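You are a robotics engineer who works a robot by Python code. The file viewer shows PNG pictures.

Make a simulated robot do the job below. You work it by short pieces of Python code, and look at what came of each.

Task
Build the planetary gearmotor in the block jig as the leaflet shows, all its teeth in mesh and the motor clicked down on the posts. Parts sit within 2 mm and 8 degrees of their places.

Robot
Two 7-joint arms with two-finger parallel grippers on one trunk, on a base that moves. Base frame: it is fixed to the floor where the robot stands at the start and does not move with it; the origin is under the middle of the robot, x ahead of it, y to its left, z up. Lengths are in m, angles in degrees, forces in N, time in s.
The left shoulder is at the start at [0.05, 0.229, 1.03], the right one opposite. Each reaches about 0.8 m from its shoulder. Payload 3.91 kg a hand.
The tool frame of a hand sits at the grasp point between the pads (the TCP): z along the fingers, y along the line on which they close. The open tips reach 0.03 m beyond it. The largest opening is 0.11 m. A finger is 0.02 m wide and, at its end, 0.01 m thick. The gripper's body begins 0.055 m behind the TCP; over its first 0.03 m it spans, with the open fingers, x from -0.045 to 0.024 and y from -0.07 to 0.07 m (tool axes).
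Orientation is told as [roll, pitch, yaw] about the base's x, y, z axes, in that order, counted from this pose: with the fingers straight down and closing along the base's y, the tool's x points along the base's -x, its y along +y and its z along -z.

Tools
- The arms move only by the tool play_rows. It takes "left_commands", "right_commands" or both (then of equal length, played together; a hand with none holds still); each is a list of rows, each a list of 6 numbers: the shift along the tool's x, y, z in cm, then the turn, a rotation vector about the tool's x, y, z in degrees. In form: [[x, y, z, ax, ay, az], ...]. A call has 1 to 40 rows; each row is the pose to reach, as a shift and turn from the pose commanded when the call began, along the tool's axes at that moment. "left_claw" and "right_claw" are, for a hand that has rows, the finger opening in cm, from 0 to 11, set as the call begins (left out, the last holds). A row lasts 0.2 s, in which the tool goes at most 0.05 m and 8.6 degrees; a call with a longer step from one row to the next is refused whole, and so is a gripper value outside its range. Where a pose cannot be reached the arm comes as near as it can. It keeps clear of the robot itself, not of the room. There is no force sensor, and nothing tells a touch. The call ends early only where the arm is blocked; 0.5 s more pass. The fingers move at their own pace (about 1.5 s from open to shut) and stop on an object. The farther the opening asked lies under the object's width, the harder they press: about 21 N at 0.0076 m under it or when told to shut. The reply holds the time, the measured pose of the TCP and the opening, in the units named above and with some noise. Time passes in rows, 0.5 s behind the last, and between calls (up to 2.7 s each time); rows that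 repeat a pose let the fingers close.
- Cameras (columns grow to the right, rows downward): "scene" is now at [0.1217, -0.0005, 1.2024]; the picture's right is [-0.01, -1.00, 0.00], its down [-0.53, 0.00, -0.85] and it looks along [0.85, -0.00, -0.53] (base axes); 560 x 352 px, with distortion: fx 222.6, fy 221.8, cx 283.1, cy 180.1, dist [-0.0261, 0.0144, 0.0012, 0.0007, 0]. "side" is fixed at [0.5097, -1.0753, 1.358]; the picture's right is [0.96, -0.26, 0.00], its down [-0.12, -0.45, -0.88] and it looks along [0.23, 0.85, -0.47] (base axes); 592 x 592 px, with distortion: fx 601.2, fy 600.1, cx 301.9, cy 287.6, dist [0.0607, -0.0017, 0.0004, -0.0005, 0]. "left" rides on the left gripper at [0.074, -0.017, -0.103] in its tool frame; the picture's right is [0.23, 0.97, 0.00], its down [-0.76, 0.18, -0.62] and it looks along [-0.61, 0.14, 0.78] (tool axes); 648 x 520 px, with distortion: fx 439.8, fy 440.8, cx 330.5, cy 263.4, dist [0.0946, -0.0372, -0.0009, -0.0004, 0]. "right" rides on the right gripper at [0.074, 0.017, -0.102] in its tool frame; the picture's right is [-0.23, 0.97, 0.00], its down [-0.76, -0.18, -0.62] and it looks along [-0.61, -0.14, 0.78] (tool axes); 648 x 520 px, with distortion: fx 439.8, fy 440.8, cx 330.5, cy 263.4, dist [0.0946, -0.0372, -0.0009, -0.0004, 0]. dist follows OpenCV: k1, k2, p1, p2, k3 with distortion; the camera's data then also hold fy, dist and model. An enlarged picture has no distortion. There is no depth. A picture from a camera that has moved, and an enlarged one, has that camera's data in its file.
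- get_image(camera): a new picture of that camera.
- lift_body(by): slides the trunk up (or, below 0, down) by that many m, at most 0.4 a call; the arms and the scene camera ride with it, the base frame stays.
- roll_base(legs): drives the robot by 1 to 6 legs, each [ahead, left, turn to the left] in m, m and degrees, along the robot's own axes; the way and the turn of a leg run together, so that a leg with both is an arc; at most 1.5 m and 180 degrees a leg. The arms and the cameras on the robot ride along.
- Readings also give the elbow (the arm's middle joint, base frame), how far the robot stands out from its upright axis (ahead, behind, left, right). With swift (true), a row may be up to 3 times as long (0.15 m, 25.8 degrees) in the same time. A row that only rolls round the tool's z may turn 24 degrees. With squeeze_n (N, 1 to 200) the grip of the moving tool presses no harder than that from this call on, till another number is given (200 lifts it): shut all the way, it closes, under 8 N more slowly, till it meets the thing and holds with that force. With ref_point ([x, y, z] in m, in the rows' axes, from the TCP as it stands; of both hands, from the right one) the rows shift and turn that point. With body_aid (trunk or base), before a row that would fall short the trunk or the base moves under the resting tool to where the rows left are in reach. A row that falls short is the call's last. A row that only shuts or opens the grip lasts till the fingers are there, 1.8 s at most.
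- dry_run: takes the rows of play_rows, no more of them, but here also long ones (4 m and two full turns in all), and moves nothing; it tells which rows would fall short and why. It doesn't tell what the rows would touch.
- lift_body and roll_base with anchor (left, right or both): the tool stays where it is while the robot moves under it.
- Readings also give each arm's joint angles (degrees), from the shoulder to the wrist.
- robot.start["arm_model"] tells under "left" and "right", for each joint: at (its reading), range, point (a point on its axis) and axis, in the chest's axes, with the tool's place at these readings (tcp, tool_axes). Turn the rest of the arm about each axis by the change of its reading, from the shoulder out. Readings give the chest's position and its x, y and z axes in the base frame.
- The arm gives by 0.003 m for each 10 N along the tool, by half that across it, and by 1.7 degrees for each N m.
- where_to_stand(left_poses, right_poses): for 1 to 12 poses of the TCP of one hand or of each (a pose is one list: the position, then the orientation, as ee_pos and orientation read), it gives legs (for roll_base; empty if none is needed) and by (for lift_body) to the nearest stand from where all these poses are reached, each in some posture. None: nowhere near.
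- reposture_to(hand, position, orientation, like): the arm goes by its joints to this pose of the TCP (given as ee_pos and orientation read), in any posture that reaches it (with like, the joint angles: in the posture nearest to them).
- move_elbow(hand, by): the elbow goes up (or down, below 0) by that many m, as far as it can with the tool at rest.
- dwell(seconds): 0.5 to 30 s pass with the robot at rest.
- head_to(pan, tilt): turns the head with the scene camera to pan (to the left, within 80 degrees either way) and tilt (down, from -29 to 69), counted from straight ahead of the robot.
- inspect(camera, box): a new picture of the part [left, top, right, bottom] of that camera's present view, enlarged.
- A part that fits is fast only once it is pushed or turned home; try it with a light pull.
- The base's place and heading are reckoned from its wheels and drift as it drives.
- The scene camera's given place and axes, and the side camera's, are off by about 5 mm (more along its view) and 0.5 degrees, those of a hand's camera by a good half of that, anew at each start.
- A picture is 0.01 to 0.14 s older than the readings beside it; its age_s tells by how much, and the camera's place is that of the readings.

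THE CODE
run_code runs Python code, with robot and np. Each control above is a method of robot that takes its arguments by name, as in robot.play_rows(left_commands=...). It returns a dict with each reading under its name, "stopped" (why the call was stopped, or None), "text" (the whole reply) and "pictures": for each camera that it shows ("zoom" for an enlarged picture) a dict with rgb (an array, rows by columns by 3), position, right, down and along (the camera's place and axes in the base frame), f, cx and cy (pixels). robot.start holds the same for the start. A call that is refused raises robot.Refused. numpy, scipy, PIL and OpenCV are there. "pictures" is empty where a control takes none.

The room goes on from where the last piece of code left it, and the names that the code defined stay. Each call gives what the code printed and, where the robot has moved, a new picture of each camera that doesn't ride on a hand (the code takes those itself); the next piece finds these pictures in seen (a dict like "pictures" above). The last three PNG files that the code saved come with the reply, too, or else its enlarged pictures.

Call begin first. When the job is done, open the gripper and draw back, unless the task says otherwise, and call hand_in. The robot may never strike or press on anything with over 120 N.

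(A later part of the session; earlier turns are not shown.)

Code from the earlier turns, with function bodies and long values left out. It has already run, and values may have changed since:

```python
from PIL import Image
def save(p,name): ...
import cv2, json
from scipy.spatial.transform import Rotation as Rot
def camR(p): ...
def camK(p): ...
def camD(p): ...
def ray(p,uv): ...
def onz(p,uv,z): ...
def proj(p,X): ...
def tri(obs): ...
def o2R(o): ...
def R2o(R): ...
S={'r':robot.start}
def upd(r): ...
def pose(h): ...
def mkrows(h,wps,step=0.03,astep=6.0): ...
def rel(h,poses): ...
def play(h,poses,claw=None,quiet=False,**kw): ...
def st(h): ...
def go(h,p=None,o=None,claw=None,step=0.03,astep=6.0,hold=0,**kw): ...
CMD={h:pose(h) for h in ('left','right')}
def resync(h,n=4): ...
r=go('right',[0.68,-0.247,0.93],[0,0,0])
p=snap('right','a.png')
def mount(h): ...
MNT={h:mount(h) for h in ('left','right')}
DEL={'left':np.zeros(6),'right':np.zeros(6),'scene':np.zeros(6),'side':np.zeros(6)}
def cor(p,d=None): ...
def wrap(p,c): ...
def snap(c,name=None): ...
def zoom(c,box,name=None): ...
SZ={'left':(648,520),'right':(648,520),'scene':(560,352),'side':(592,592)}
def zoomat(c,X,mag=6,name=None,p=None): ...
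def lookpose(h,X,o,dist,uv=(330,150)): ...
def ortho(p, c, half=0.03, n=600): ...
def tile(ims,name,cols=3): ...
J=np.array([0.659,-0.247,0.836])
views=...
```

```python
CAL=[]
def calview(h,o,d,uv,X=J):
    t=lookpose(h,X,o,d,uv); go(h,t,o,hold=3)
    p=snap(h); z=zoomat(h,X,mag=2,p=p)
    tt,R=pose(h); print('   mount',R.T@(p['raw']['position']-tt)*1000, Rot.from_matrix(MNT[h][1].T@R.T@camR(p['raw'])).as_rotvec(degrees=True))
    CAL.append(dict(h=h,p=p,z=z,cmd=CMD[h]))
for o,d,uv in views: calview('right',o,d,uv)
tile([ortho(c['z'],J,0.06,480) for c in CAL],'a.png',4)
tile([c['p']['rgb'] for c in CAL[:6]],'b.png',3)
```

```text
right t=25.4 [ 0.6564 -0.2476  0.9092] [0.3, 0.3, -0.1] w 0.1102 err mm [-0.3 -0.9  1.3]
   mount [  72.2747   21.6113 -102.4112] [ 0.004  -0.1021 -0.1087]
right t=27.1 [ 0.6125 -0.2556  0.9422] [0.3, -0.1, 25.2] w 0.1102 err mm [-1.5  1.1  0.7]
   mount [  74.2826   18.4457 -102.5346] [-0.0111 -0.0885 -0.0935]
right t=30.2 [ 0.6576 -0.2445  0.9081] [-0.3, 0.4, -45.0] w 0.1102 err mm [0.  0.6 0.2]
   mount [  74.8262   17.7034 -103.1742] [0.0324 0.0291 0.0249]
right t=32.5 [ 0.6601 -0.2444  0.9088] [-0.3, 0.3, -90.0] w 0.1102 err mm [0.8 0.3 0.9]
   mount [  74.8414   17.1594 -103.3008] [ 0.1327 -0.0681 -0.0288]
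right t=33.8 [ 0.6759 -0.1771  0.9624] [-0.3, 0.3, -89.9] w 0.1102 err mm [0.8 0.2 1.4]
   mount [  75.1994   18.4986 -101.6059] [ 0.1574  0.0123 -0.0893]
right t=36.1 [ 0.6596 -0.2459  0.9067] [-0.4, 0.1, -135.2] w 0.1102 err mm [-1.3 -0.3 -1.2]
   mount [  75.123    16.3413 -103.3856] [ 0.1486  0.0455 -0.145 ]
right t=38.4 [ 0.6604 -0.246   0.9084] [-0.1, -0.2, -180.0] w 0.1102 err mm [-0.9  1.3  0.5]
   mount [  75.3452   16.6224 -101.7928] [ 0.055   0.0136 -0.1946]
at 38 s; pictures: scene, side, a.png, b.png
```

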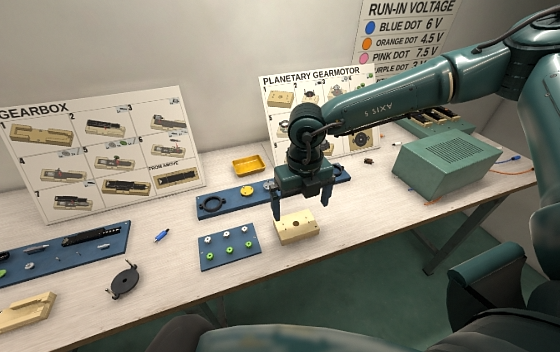

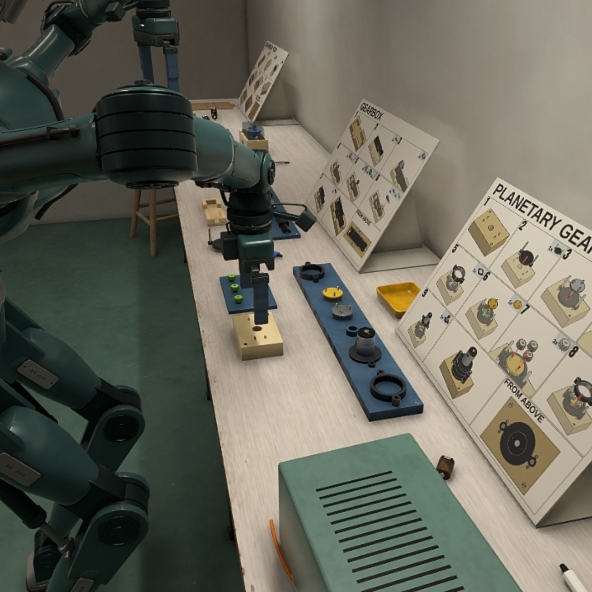

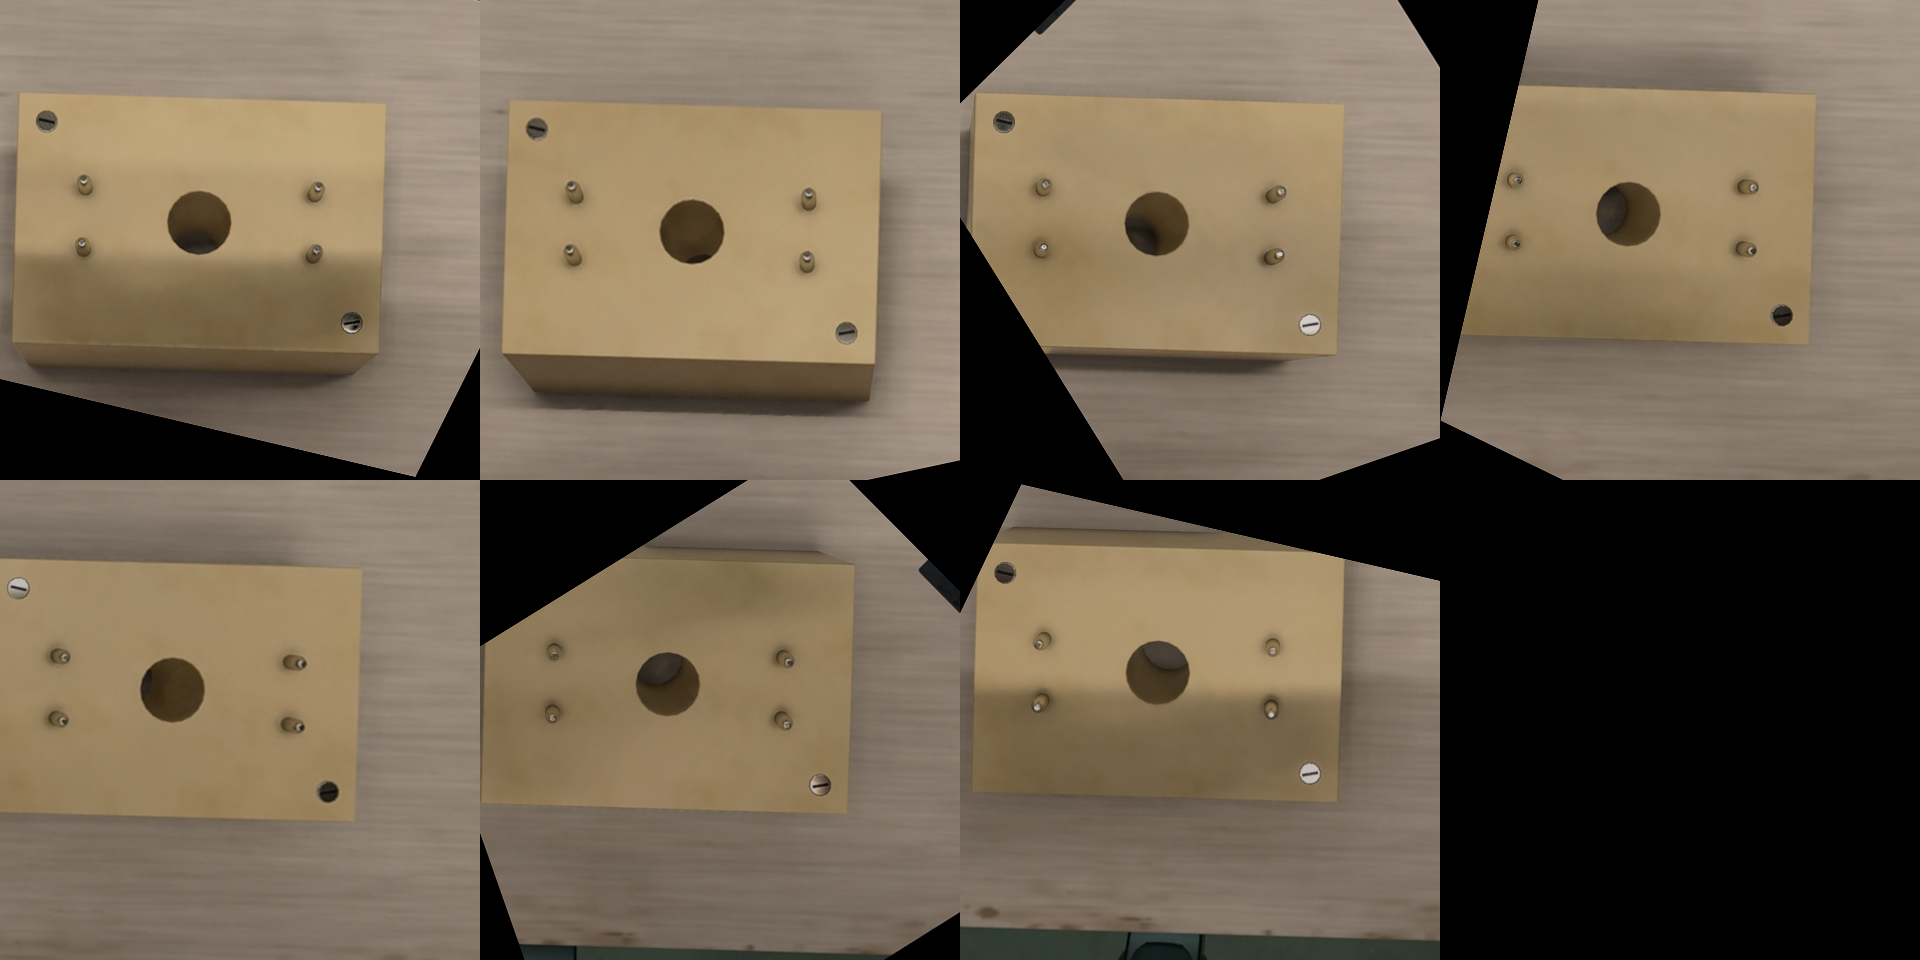

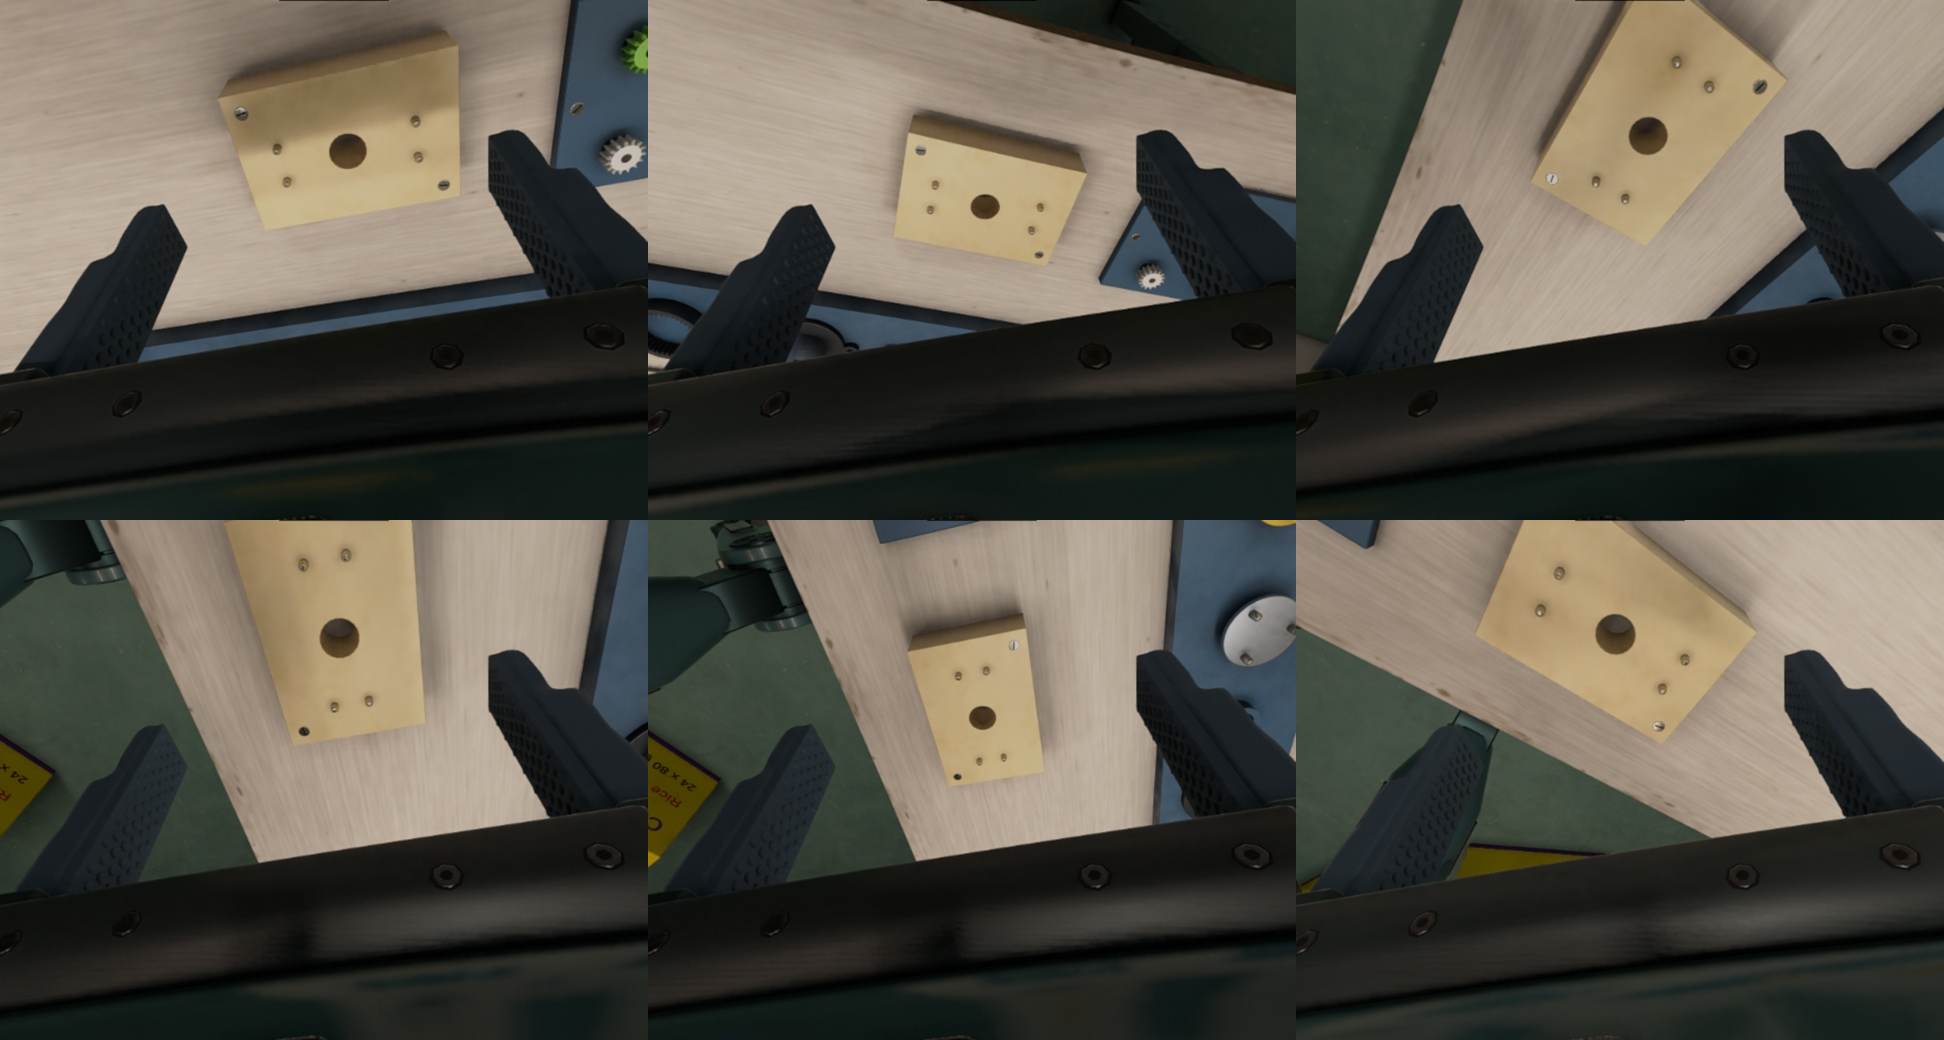

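```python
from scipy.optimize import least_squares
from scipy import ndimage as ndi
def fitcircle(P):
    P=np.array(P,float); keep=np.ones(len(P),bool)
    for it in range(5):
        A=np.c_[2*P[keep],np.ones(keep.sum())]; s=np.linalg.lstsq(A,(P[keep]**2).sum(1),rcond=None)[0]
        c=s[:2]; r=np.sqrt(s[2]+c@c); e=np.linalg.norm(P-c,axis=1)-r
        sd=max(1.48*np.median(np.abs(e)),1e-6*r); keep=np.abs(e)<2.5*sd
    return c,r,sd,keep.mean()
def sample(p,X):
    Xc=(X.reshape(-1,3)-np.array(p['position']))@camR(p); x=Xc[:,0]/Xc[:,2]; y=Xc[:,1]/Xc[:,2]
    k1,k2,p1,p2,k3=camD(p); r2=x*x+y*y; s=1+k1*r2+k2*r2**2+k3*r2**3
    xd=x*s+2*p1*x*y+p2*(r2+2*x*x); yd=y*s+p1*(r2+2*y*y)+2*p2*x*y
    K=camK(p); mu=K[0,0]*xd+K[0,2]; mv=K[1,1]*yd+K[1,2]
    out=np.stack([ndi.map_coordinates(p['rgb'][...,k].astype('f4'),[mv,mu],order=1,cval=np.nan) for k in range(3)],-1)
    return out.reshape(X.shape[:-1]+(3,))
def circ(p,c,r,dr,feat=None,sign=0,angs=None,it=2):
    # edge fit of a circle on plane z=c[2]; sign +1: feature rises outward
    c=np.array(c,float); a=np.radians(np.arange(0,360,4) if angs is None else angs)
    for k in range(it):
        rr=np.linspace(r-dr,r+dr,61)
        X=np.stack([c[0]+np.outer(np.cos(a),rr),c[1]+np.outer(np.sin(a),rr),np.full((len(a),61),c[2])],-1)
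        I=sample(p,X); ok=~np.isnan(I).any((1,2)); I=np.nan_to_num(I)
        if ok.sum()<len(a)*0.5: return None
        if feat is None and sign==0: g=np.linalg.norm(ndi.gaussian_filter1d(I,2,axis=1,order=1),axis=2)
        else:
            F=I.mean(2) if feat is None else feat(I); g=ndi.gaussian_filter1d(F,2,axis=1,order=1); g=np.abs(g) if sign==0 else g*sign
        j=g.argmax(1); P=np.c_[c[0]+np.cos(a)*rr[j],c[1]+np.sin(a)*rr[j]][ok]
        cc,r,sd,fr=fitcircle(P); c[:2]=cc; dr=max(dr*0.5,0.0005)
    return c,r,sd,fr
def jigfeat(p,z=0.836,J0=(0.663,-0.236)):
    hc=circ(p,[J0[0],J0[1],z],0.008,0.005,sign=1,it=3); out={'hole':hc}
    for n,d in (('sA',(0.0255,0.0382)),('sB',(-0.0252,-0.0382))):
        out[n]=circ(p,[hc[0][0]+d[0],hc[0][1]+d[1],z],0.0027,0.001,feat=lambda I:(I[...,0]-I[...,2])/(I.sum(-1)+30),sign=1)
    return out
for c in CAL:
    f=jigfeat(c['z']); c['uv']={k:proj(c['z'],v[0])[0] for k,v in f.items() if v is not None}
    print({k:(np.round(v[0][:2]*1000,2),round(v[1]*1000,2),round(v[2]*1000,3)) for k,v in f.items() if v is not None})
def withpose(p,t,R):
    q=dict(p); q['position']=t; q['right'],q['down'],q['along']=R.T; return q
def ba(C,mode):
    names=['hole','sA','sB']
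    def res(x):
        e=[]
        for c in C:
            p=c['z']
            if mode=='cam': t,R=p['raw']['position'],camR(p['raw'])
            else:
                tt,RR=c['cmd'] if mode=='cmd' else p['hand'][c['h']]; t,R=tt+RR@MNT[c['h']][0],RR@MNT[c['h']][1]
            q=withpose(p,t+R@x[:3],R@Rot.from_rotvec(x[3:6]).as_matrix())
            for i,n in enumerate(names):
                if n in c['uv']:
                    X=np.r_[x[7+2*i:9+2*i],x[6]]; e+=list((onz(q,c['uv'][n],x[6])-X)[:2]*1000)
        return np.r_[e,x[:3]/0.003*0.1,x[3:6]/0.005*0.1]
    x0=np.r_[np.zeros(6),0.836,0.663,-0.236,0.688,-0.198,0.638,-0.274]
    s=least_squares(res,x0,x_scale=0.001); print(mode,'d mm',s.x[:3]*1000,'deg',np.degrees(s.x[3:6]),s.x[6:],'rms',np.sqrt(np.mean(s.fun[:-6]**2))); print(np.round(s.fun[:-6],2)); return s.x
for m in ('cam','cmd','meas'): x=ba(CAL,m)
```

```text
{'hole': (array([ 663.31, -236.82]), np.float64(7.89), np.float64(0.048)), 'sA': (array([ 688.51, -198.7 ]), np.float64(2.49), np.float64(0.056)), 'sB': (array([ 638.19, -274.92]), np.float64(2.53), np.float64(0.043))}
{'hole': (array([ 661.03, -240.01]), np.float64(8.01), np.float64(0.057)), 'sA': (array([ 686.56, -201.38]), np.float64(2.35), np.float64(0.164)), 'sB': (array([ 635.59, -278.62]), np.float64(2.51), np.float64(0.055))}
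{'hole': (array([ 663.02, -236.21]), np.float64(7.94), np.float64(0.042)), 'sA': (array([ 688.41, -198.02]), np.float64(2.53), np.float64(0.028)), 'sB': (array([ 637.78, -274.47]), np.float64(2.59), np.float64(0.063))}
{'hole': (array([ 665.44, -234.11]), np.float64(7.96), np.float64(0.049)), 'sB': (array([ 640.21, -272.22]), np.float64(2.47), np.float64(0.063))}
{'hole': (array([ 662.79, -234.67]), np.float64(9.73), np.float64(0.881)), 'sA': (array([ 688.31, -196.45]), np.float64(2.8), np.float64(0.453)), 'sB': (array([ 637.94, -272.28]), np.float64(2.65), np.float64(0.546))}
{'hole': (array([ 667.93, -233.95]), np.float64(7.91), np.float64(0.043)), 'sB': (array([ 642.73, -271.94]), np.float64(2.51), np.float64(0.065))}
{'hole': (array([ 662.43, -236.85]), np.float64(9.92), np.float64(0.764)), 'sA': (array([ 687.72, -198.57]), np.float64(2.74), np.float64(0.394)), 'sB': (array([ 636.52, -274.89]), np.float64(2.54), np.float64(0.3))}
cam d mm [-1.336   0.5662 -1.2463] deg [-1.5401  0.8495 -1.5774] [ 0.8459  0.6637 -0.2368  0.6865 -0.1995  0.6402 -0.2747] rms 1.379716943486955
[ 0.55 -0.37  1.03 -0.21  0.93  0.15 -1.24 -1.54  0.22 -0.2  -1.73 -2.03 -0.35 -0.53 -0.13 -0.29  0.09 -0.57  1.06  1.31  1.19  1.11  0.13 -0.81
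  1.21  0.55  0.15 -1.38  2.69  2.03  2.64  2.3  -2.84 -0.08 -2.33  0.15 -3.28  0.43]
cmd d mm [-3.3549  2.9847  2.3773] deg [-1.263   1.6156 -1.8768] [ 0.8502  0.6634 -0.2392  0.6848 -0.2033  0.6413 -0.2756] rms 1.5493029774254101
[-0.52 -1.59 -0.19 -1.51  0.02 -0.9  -0.45 -1.2   1.    0.2  -1.02 -1.77  0.48 -0.3   0.71 -0.18  1.01 -0.02  0.87  1.55  1.31  1.67  0.14 -0.22
  1.4   1.45 -0.07 -1.08  3.02  1.93  2.92  1.88 -3.54 -0.17 -2.92  0.03 -4.19  0.2 ]
meas d mm [ -0.939  -15.8286  23.6892] deg [-1.1904  0.7516 -1.4673] [ 0.8195  0.6629 -0.2383  0.6848 -0.2021  0.64   -0.275 ] rms 1.7825633664710854
[-0.44 -2.58  0.31 -2.5  -0.07 -2.11 -1.09 -0.7   0.57  0.59 -1.56 -1.31  0.39  0.16  0.79  0.16  0.94  0.27  2.2   1.6   2.5   1.61 -0.27 -0.37
  1.33  1.2  -0.49 -1.23  3.16  1.59  3.22  2.1  -3.95  0.3  -3.    0.54 -4.54  0.67]
at 38 s; pictures: none, as the robot has not moved
```

```python
def o2w(c,half,n,uv): s=2*half/n; return np.array([c[0]-(uv[1]-(n-1)/2)*s,c[1]-(uv[0]-(n-1)/2)*s,c[2]])
def w2o(c,half,n,X): s=2*half/n; return np.array([(c[1]-X[1])/s+(n-1)/2,(c[0]-X[0])/s+(n-1)/2])
def jigfeat(p,z=0.836,J0=(0.663,-0.236)):
    c0=[J0[0],J0[1],z]; O=ortho(p,c0,0.02,200).astype('f4').mean(2)
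    k=np.zeros((101,101),'f4'); cv2.circle(k,(50,50),48,1,-1); cv2.circle(k,(50,50),40,0,-1)
    m=cv2.matchTemplate(O,k,cv2.TM_CCOEFF_NORMED); _,_,_,loc=cv2.minMaxLoc(m)
    g=o2w(c0,0.02,200,(loc[0]+50,loc[1]+50))
    hc=circ(p,g,0.008,0.0015,sign=1,it=3); out={'hole':hc}
    for n,d in (('sA',(0.0253,0.0382)),('sB',(-0.0252,-0.0382))):
        out[n]=circ(p,[hc[0][0]+d[0],hc[0][1]+d[1],z],0.0026,0.001,feat=lambda I:(I[...,0]-I[...,2])/(I.sum(-1)+30),sign=1)
    return out
for c in CAL:
    f=jigfeat(c['z']); c['uv']={k:proj(c['z'],v[0])[0] for k,v in f.items() if v is not None and v[2]<0.0001}
    print({k:(np.round(v[0][:2]*1000,2),round(v[1]*1000,2),round(v[2]*1000,3)) for k,v in f.items() if v is not None})
for m in ('cam','cmd','meas'): x=ba(CAL,m)
```

```text
{'hole': (array([ 663.3 , -236.82]), np.float64(7.89), np.float64(0.049)), 'sA': (array([ 688.51, -198.71]), np.float64(2.49), np.float64(0.061)), 'sB': (array([ 638.2 , -274.92]), np.float64(2.53), np.float64(0.05))}
{'hole': (array([ 661.04, -240.01]), np.float64(8.01), np.float64(0.053)), 'sA': (array([ 686.56, -201.38]), np.float64(2.35), np.float64(0.162)), 'sB': (array([ 635.59, -278.62]), np.float64(2.51), np.float64(0.049))}
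{'hole': (array([ 663.02, -236.2 ]), np.float64(7.93), np.float64(0.046)), 'sA': (array([ 688.41, -198.02]), np.float64(2.53), np.float64(0.028)), 'sB': (array([ 637.78, -274.47]), np.float64(2.6), np.float64(0.067))}
{'hole': (array([ 665.44, -234.1 ]), np.float64(7.95), np.float64(0.053)), 'sB': (array([ 640.21, -272.22]), np.float64(2.47), np.float64(0.066))}
{'hole': (array([ 666.49, -230.13]), np.float64(8.02), np.float64(0.057)), 'sA': (array([ 691.96, -191.6 ]), np.float64(2.61), np.float64(0.062)), 'sB': (array([ 641.17, -268.68]), np.float64(2.21), np.float64(0.201))}
{'hole': (array([ 667.92, -233.95]), np.float64(7.91), np.float64(0.047)), 'sB': (array([ 642.73, -271.94]), np.float64(2.51), np.float64(0.065))}
{'hole': (array([ 670.82, -236.46]), np.float64(7.9), np.float64(0.042)), 'sA': (array([ 695.84, -198.43]), np.float64(2.5), np.float64(0.045)), 'sB': (array([ 645.63, -274.52]), np.float64(2.61), np.float64(0.06))}
cam d mm [ 1.9271 -0.4126 -6.1449] deg [ 0.1418  0.0808 -0.4159] [ 0.822   0.6671 -0.2363  0.6948 -0.194   0.6396 -0.2785] rms 0.559962124177244
[ 0.21  1.18 -0.01  1.21  0.33  1.17 -0.41 -0.06 -0.2   0.07 -0.31 -0.95 -0.26 -0.81 -0.41 -1.17 -0.16 -0.37 -0.25 -0.32  0.15  0.13 -0.27 -0.32
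 -0.34  0.21 -0.35  0.38  0.86 -0.16  0.54 -0.07  0.88 -0.13]
cmd d mm [-1.9586 -0.8472 -0.6818] deg [-0.093   1.0435 -0.0119] [ 0.8259  0.6668 -0.2388  0.693  -0.1987  0.6406 -0.2791] rms 0.3888781986683079
[-0.87 -0.13 -0.79  0.1  -0.64  0.18  0.59  0.27  0.43  0.19  0.46 -0.65  0.72 -0.49  0.57 -0.4  -0.38 -0.01 -0.04  0.21 -0.02  0.26 -0.03  0.53
  0.11  0.31 -0.06 -0.05  0.12 -0.05  0.1  -0.14 -0.26 -0.13]
meas d mm [ 0.8216 -6.3959  3.101 ] deg [-0.5769  0.138   0.5746] [ 0.8203  0.6663 -0.2382  0.693  -0.1985  0.6394 -0.2781] rms 0.5127152101932713
[-0.81 -1.03 -0.3  -0.72 -0.82 -0.85  0.18  0.86 -0.13  0.59  0.32 -0.12  0.54 -0.02  0.5  -0.08  0.92  0.1   1.07  0.02 -0.57 -0.09 -0.24  0.53
  0.19 -0.02  0.02  0.07 -0.24  0.31  0.    0.22 -0.64  0.25]
at 38 s; pictures: none, as the robot has not moved
```

```python
def look(h,X,o,d,uv=(330,150),hold=2,**kw):
    t=lookpose(h,X,o,d,uv); go(h,t,o,hold=hold,**kw); return snap(h)
go('right',[0.66,-0.20,0.93],[0,0,-90])
PT=np.array([0.678,-0.07,0.828])
p=look('right',PT,[0,0,0],0.19); save(p,'a.png'); PL1=p
zPL=zoomat('right',PT,2,'b.png',p)
YG=np.array([0.818,-0.187,0.838])
go('right',CMD['right'][0]+[0.05,-0.05,0.03])
p=look('right',YG,[0,0,0],0.19); YG1=p; zYG=zoomat('right',YG,2.2,'c.png',p)
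```

```text
right t=41.8 [ 0.6599 -0.199   0.9311] [-0.3, 0.0, -89.9] w 0.1102 err mm [-0.1  1.   1.1]
right t=45.4 [ 0.6755 -0.0693  0.9022] [0.2, 0.2, 0.1] w 0.1102 err mm [-0.2  0.4  2.3]
right t=46.8 [ 0.7264 -0.1186  0.93  ] [0.2, 0.2, 0.0] w 0.1102 err mm [0.7 1.1 0.1]
right t=48.3 [ 0.8155 -0.1837  0.9079] [0.2, 0.2, 0.0] w 0.1102 err mm [-0.2  3.  -2. ]
at 48 s; pictures: scene, side, a.png, b.png, c.png
```

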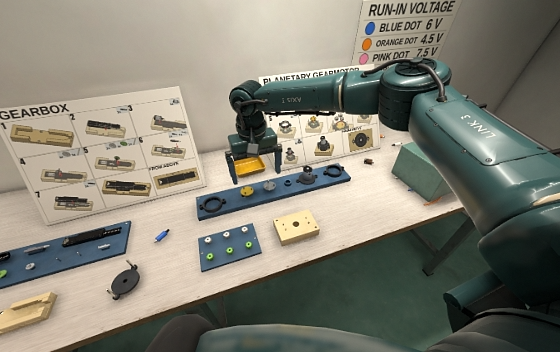

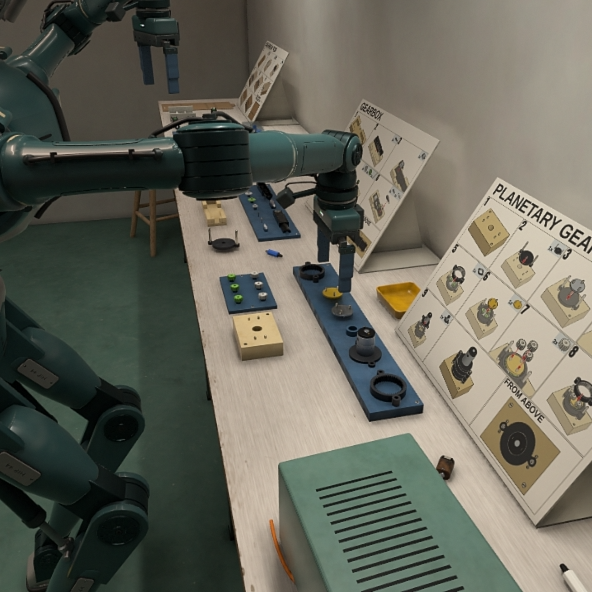

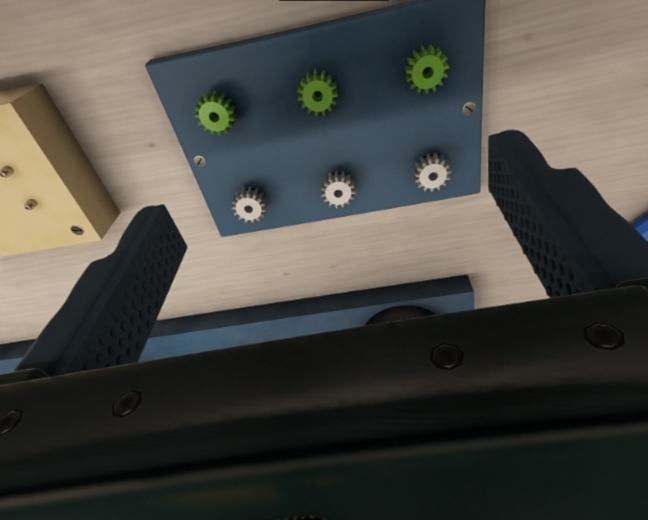

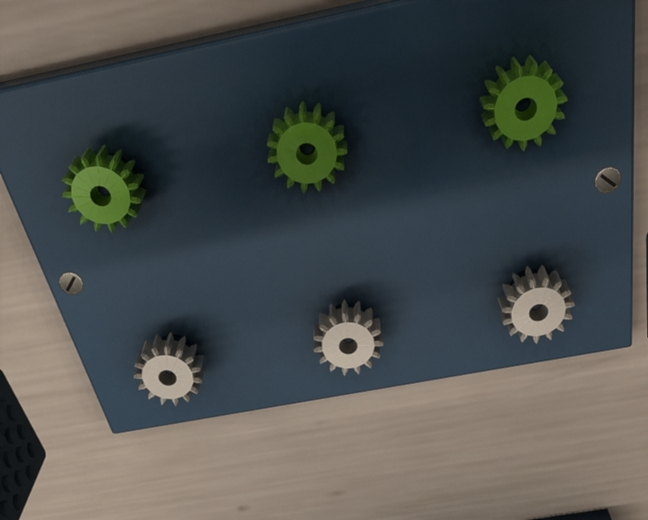

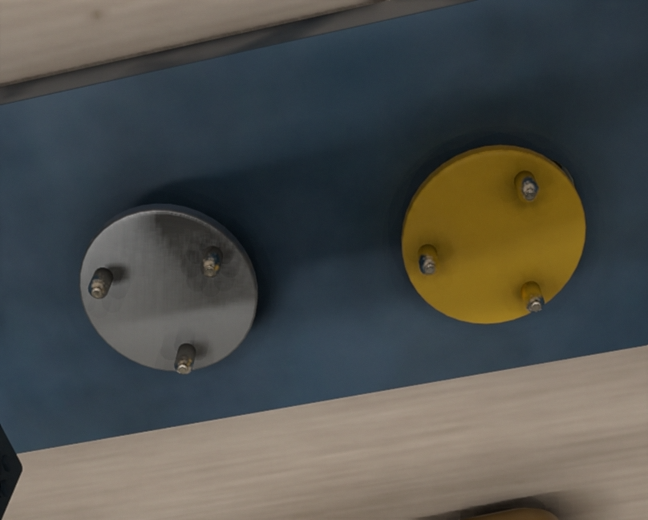

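```python
RL=np.array([0.814,-0.054,0.838]); RR=np.array([0.814,-0.437,0.838]); MO=np.array([0.815,-0.342,0.845])
p=look('right',RL,[0,0,0],0.19); RL1=p; zRL=zoomat('right',RL,3,None,p)
go('right',[0.80,-0.2,0.95])
p=look('right',MO,[0,0,0],0.22); MO1=p; zMO=zoomat('right',MO,3,None,p)
p=look('right',RR,[0,0,0],0.22); RR1=p; zRR=zoomat('right',RR,3.3,None,p)
tile([zRL['rgb'],zRR['rgb'],zMO['rgb']],'a.png',3)
tile([zoomat('side',RL,6)['rgb'],zoomat('side',[0.818,-0.19,0.838],6)['rgb'],zoomat('side',[0.675,-0.07,0.828],6)['rgb'],zoomat('side',[0.67,0.15,0.83],6)['rgb'],zoomat('side',MO,6)['rgb'],zoomat('side',RR,6)['rgb']],'b.png',3)
```

```text
right t=50.0 [ 0.8116 -0.0505  0.9107] [0.2, 0.2, 0.0] w 0.1102 err mm [-0.1  3.2  0.8]
right t=51.7 [ 0.7987 -0.2001  0.9516] [0.3, 0.1, 0.0] w 0.1102 err mm [-1.3 -0.1  1.6]
right t=53.1 [ 0.7995 -0.3393  0.9443] [0.3, 0.2, 0.0] w 0.1102 err mm [-1.2 -0.4  0.1]
right t=54.4 [ 0.7984 -0.4321  0.9367] [0.3, 0.2, 0.0] w 0.1102 err mm [-1.3  1.8 -0.5]
at 54 s; pictures: scene, side, a.png, b.png
```

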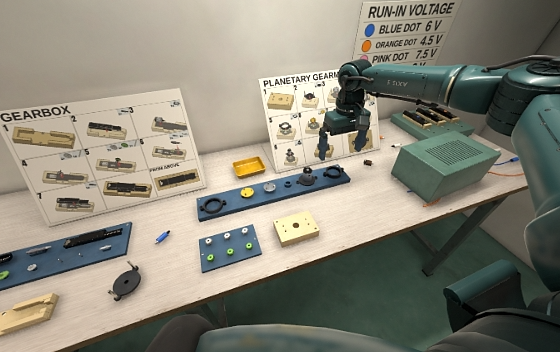

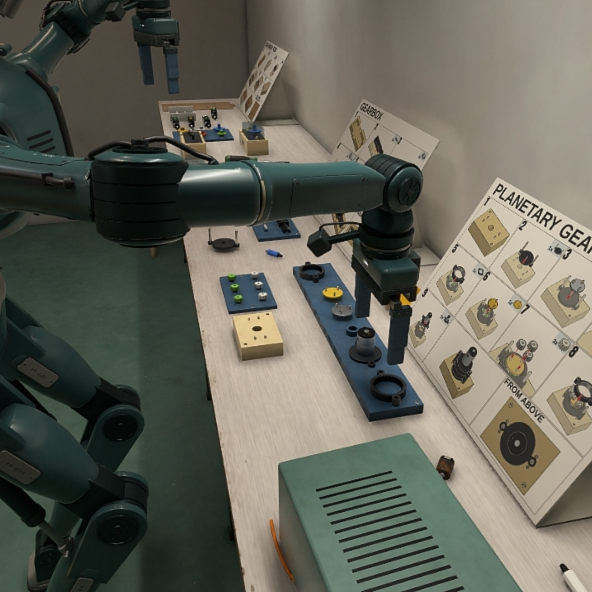

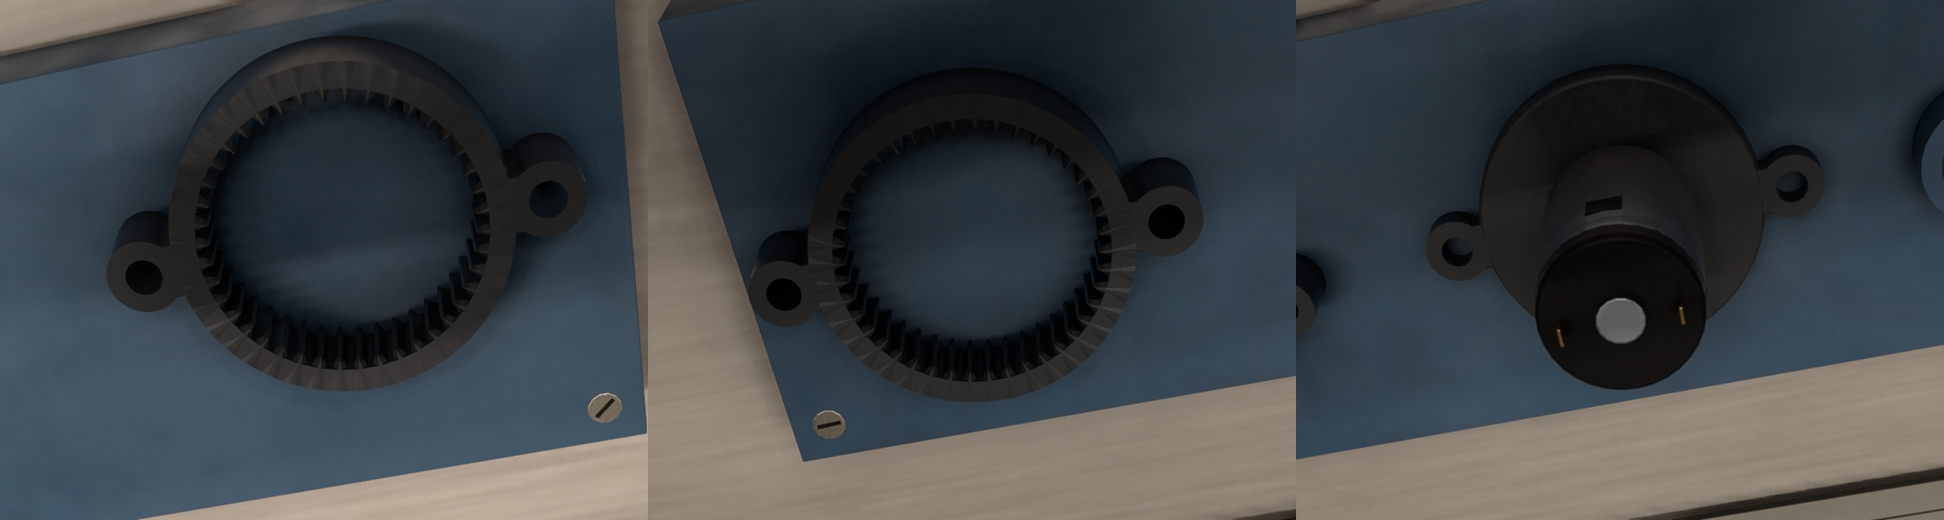

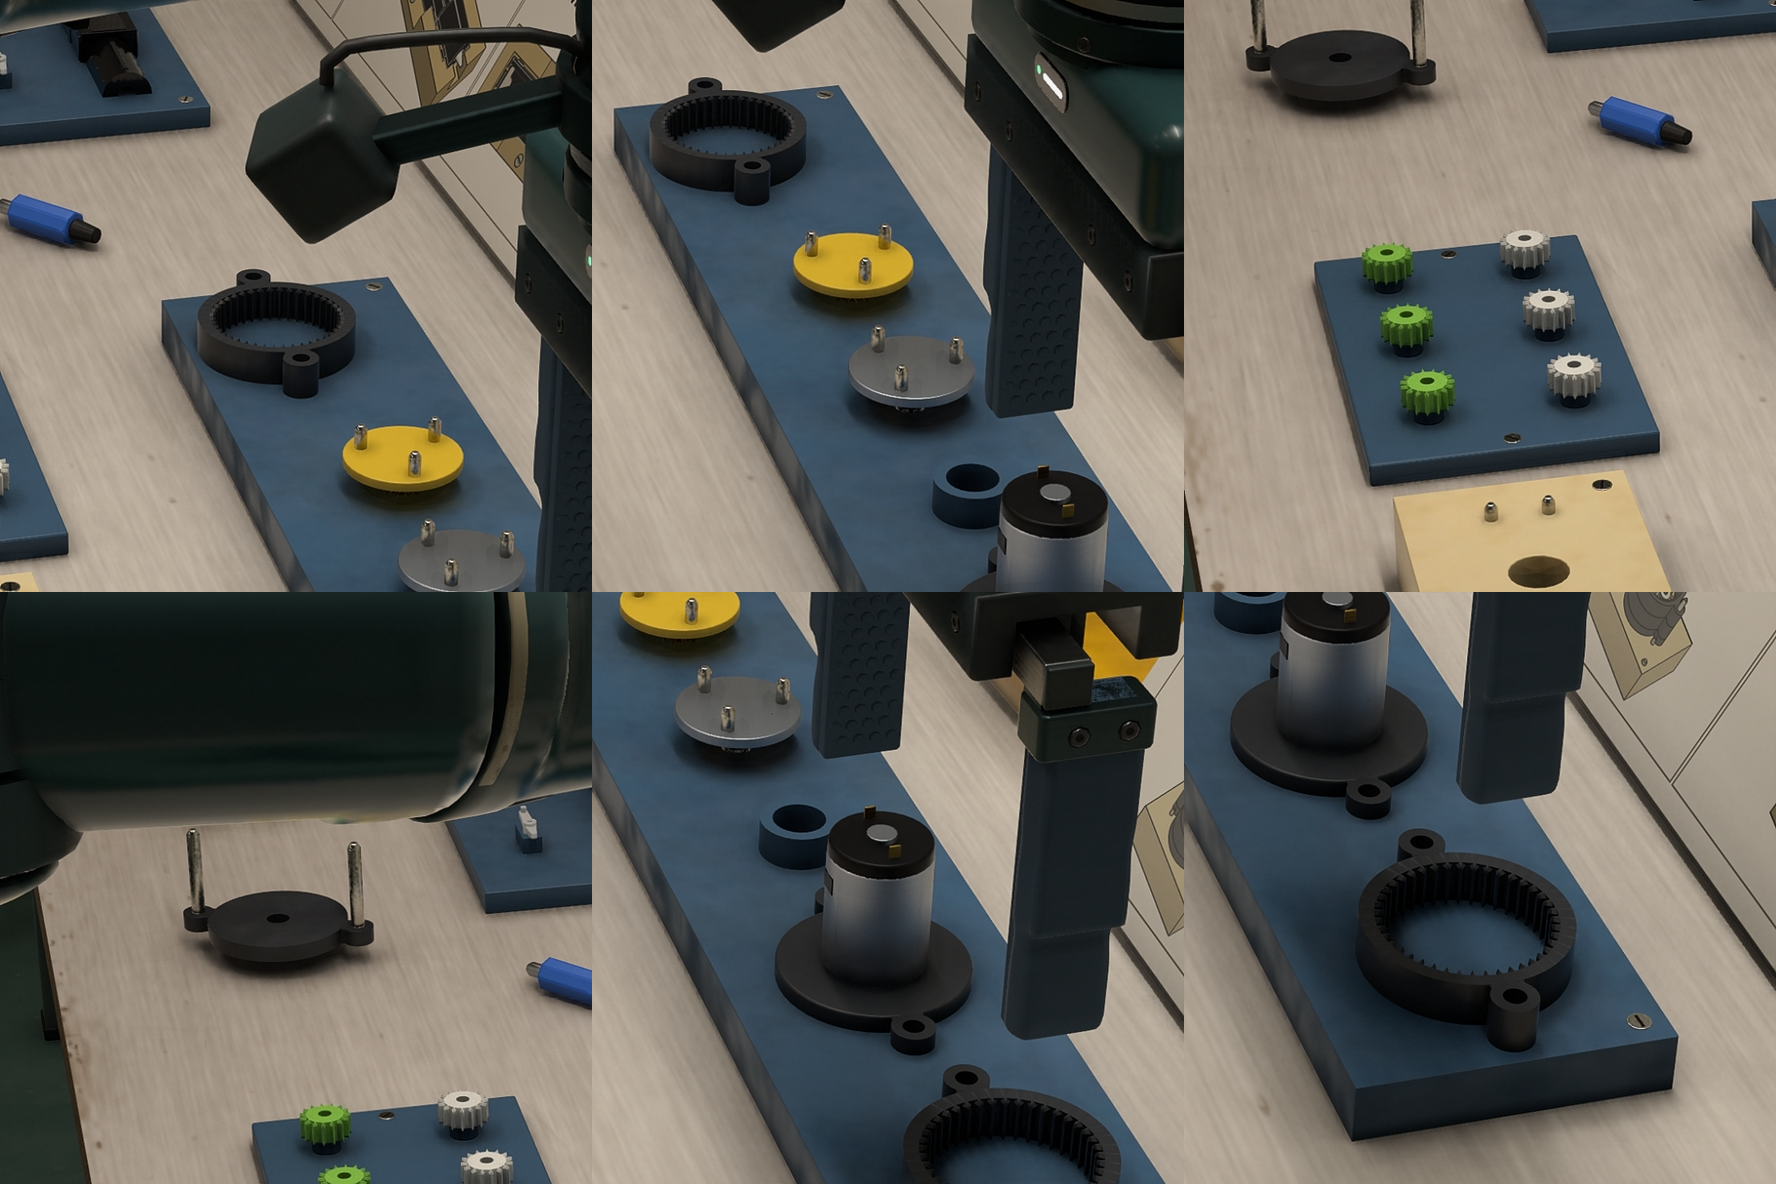

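```python
J=np.array([0.6665,-0.237,0.835])
go('right',[0.70,-0.30,0.96])
def calview(h,o,d,uv,X=None):
    X=J if X is None else X
    t=lookpose(h,X,o,d,uv); go(h,t,o,hold=5,quiet=True)
    p=snap(h); z=zoomat(h,X,mag=1.8,p=p)
    CAL.append(dict(h=h,p=p,z=z,cmd=CMD[h])); st(h)
v2=[([0,-25,0],0.22,(330,170)),([0,18,0],0.22,(330,170)),([22,0,0],0.23,(330,170)),([-22,0,0],0.23,(330,170)),([0,0,0],0.30,(330,170)),([0,-25,-90],0.22,(330,170)),([0,18,-90],0.22,(330,170)),([22,0,-90],0.23,(330,170)),([-22,0,-90],0.23,(330,170)),([0,0,-90],0.18,(330,190)),([0,0,-90],0.24,(260,170)),([0,0,-90],0.24,(400,130))]
for o,d,uv in v2:
    t=lookpose('right',J,o,d,uv); R=o2R(o)
    tips=[t+R@np.array([0,s*0.06,0.03]) for s in (-1,1)]
    print(o,t,min(x[2] for x in tips), robot.dry_run(right_commands=rel('right',[(t,R)]))['text'][:200])
for o in ([0,0,-20],[0,0,-200],[0,0,0]):
    print(robot.dry_run(right_commands=rel('right',[(np.array([0.67,0.15,0.85]),o2R(o))]))['text'][:300])
```

```text
right t=56.2 [ 0.6993 -0.2989  0.9604] [0.2, 0.2, 0.0] w 0.1102 err mm [-0.7  1.1  0.4]
[0, -25, 0] [ 0.6058 -0.232   0.9117] 0.8845050620230608 every row is in reach
[0, 18, 0] [ 0.6744 -0.232   0.9325] 0.9039794830165023 every row is in reach
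[22, 0, 0] [ 0.6395 -0.2704  0.9338] 0.883509644841386 every row is in reach
[-22, 0, 0] [ 0.6395 -0.1924  0.9293] 0.8789693052778107 every row is in reach
[0, 0, 0] [ 0.6089 -0.2238  1.0017] 0.9716679434589552 every row is in reach
[0, -25, -90] [ 0.6715 -0.1763  0.9117] 0.8845050620230608 every row is in reach
[0, 18, -90] [ 0.6715 -0.2449  0.9325] 0.9039794830165023 every row is in reach
[22, 0, -90] [ 0.6331 -0.21    0.9338] 0.883509644841386 every row is in reach
[-22, 0, -90] [ 0.7111 -0.21    0.9293] 0.8789693052778107 every row is in reach
[0, 0, -90] [ 0.6691 -0.2251  0.8907] 0.8607383362878065 every row is in reach
[0, 0, -90] [ 0.7092 -0.2153  0.9455] 0.9155331358649972 every row is in reach
[0, 0, -90] [ 0.6339 -0.2165  0.9538] 0.9238481288144273 every row is in reach
right hand would fall short: row 1 (row 1: joint 2 at its end (1 is at the shoulder); short by 0.014 m and 1.0 degrees; no clear posture reaches the last pose from here; it does with the base 0.1 m ahead and 0.0 to the left; it does with the tool turned by [14.0, 6.0, 0.0] degrees about the base axe
right hand would fall short: row 1 (row 1: joint 7 at its end (1 is at the shoulder); short by 0.267 m and 92.0 degrees; no clear posture reaches the last pose from here; it does with the base 0.1 m ahead and 0.0 to the left; it does with the tool turned by [14.0, -5.0, 0.0] degrees about the base a
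right hand would fall short: row 1 (row 1: joint 2 at its end (1 is at the shoulder); short by 0.014 m and 0.0 degrees; no clear posture reaches the last pose from here; it does with the base 0.1 m ahead and 0.0 to the left; it does with the tool turned by [15.0, 0.0, 0.0] degrees about the base axe
at 56 s; pictures: scene, side
```

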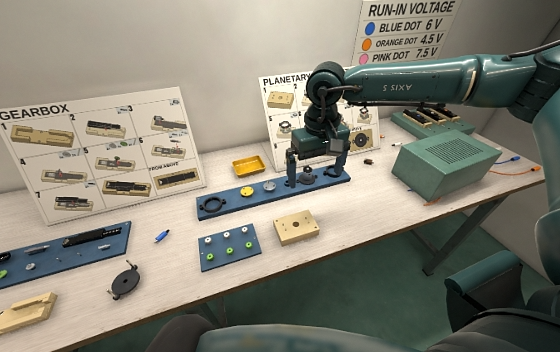

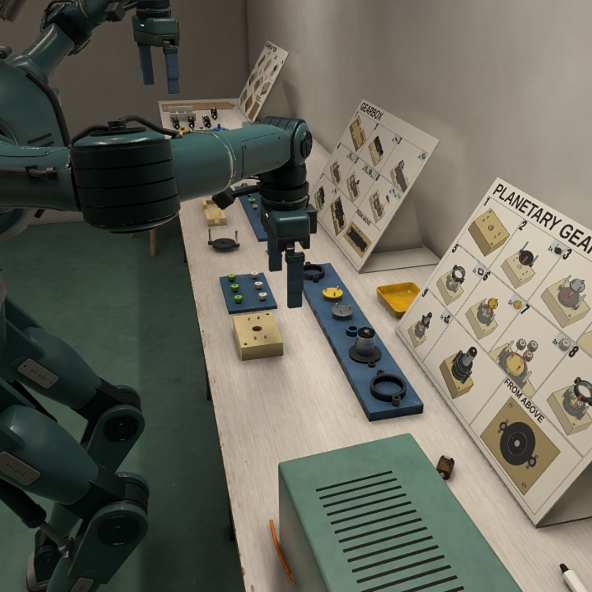

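```python
for o,d,uv in v2: calview('right',o,d,uv)
go('right',[0.66,-0.22,0.96],[0,0,-90])
tile([ortho(c['z'],J,0.06,400) for c in CAL[7:]],'a.png',4)
```

```text
right t=58.3 [ 0.6047 -0.2316  0.9132] [0.1, -24.8, -0.2] w 0.1102 err mm [-1.1  0.4  1.5]
right t=61.0 [ 0.6732 -0.2309  0.9336] [0.5, 18.2, 0.0] w 0.1102 err mm [-1.2  1.1  1.1]
right t=63.1 [ 0.6383 -0.2719  0.9349] [22.0, 0.2, 0.0] w 0.1102 err mm [-1.2 -1.5  1.1]
right t=65.8 [ 0.6395 -0.1906  0.9295] [-21.8, 0.2, -0.1] w 0.1102 err mm [0.  1.8 0.2]
right t=67.7 [ 0.6068 -0.2243  1.0016] [0.1, 0.3, 0.1] w 0.1102 err mm [-2.1 -0.5 -0.1]
right t=72.0 [ 0.6717 -0.176   0.9126] [-0.1, -24.9, -89.8] w 0.1102 err mm [0.2 0.3 0.9]
right t=74.7 [ 0.6712 -0.2424  0.9319] [-0.4, 18.1, -90.2] w 0.1102 err mm [-0.3  2.5 -0.6]
right t=76.8 [ 0.6326 -0.2085  0.9348] [21.6, 0.0, -90.1] w 0.1102 err mm [-0.5  1.5  1. ]
right t=79.5 [ 0.7095 -0.2095  0.9308] [-22.1, 0.5, -90.0] w 0.1102 err mm [-1.6  0.5  1.5]
right t=81.4 [ 0.6685 -0.2251  0.8898] [-0.3, 0.3, -89.8] w 0.1102 err mm [-0.6 -0.  -0.9]
right t=83.5 [ 0.7076 -0.2149  0.9444] [-0.3, 0.3, -89.8] w 0.1102 err mm [-1.6  0.4 -1.1]
right t=85.1 [ 0.6323 -0.2168  0.9519] [-0.3, 0.3, -89.8] w 0.1102 err mm [-1.6 -0.3 -1.9]
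right t=85.8 [ 0.6605 -0.2194  0.9594] [-0.3, 0.1, -90.0] w 0.1102 err mm [ 0.5  0.6 -0.6]
at 86 s; pictures: scene, side, a.png
```

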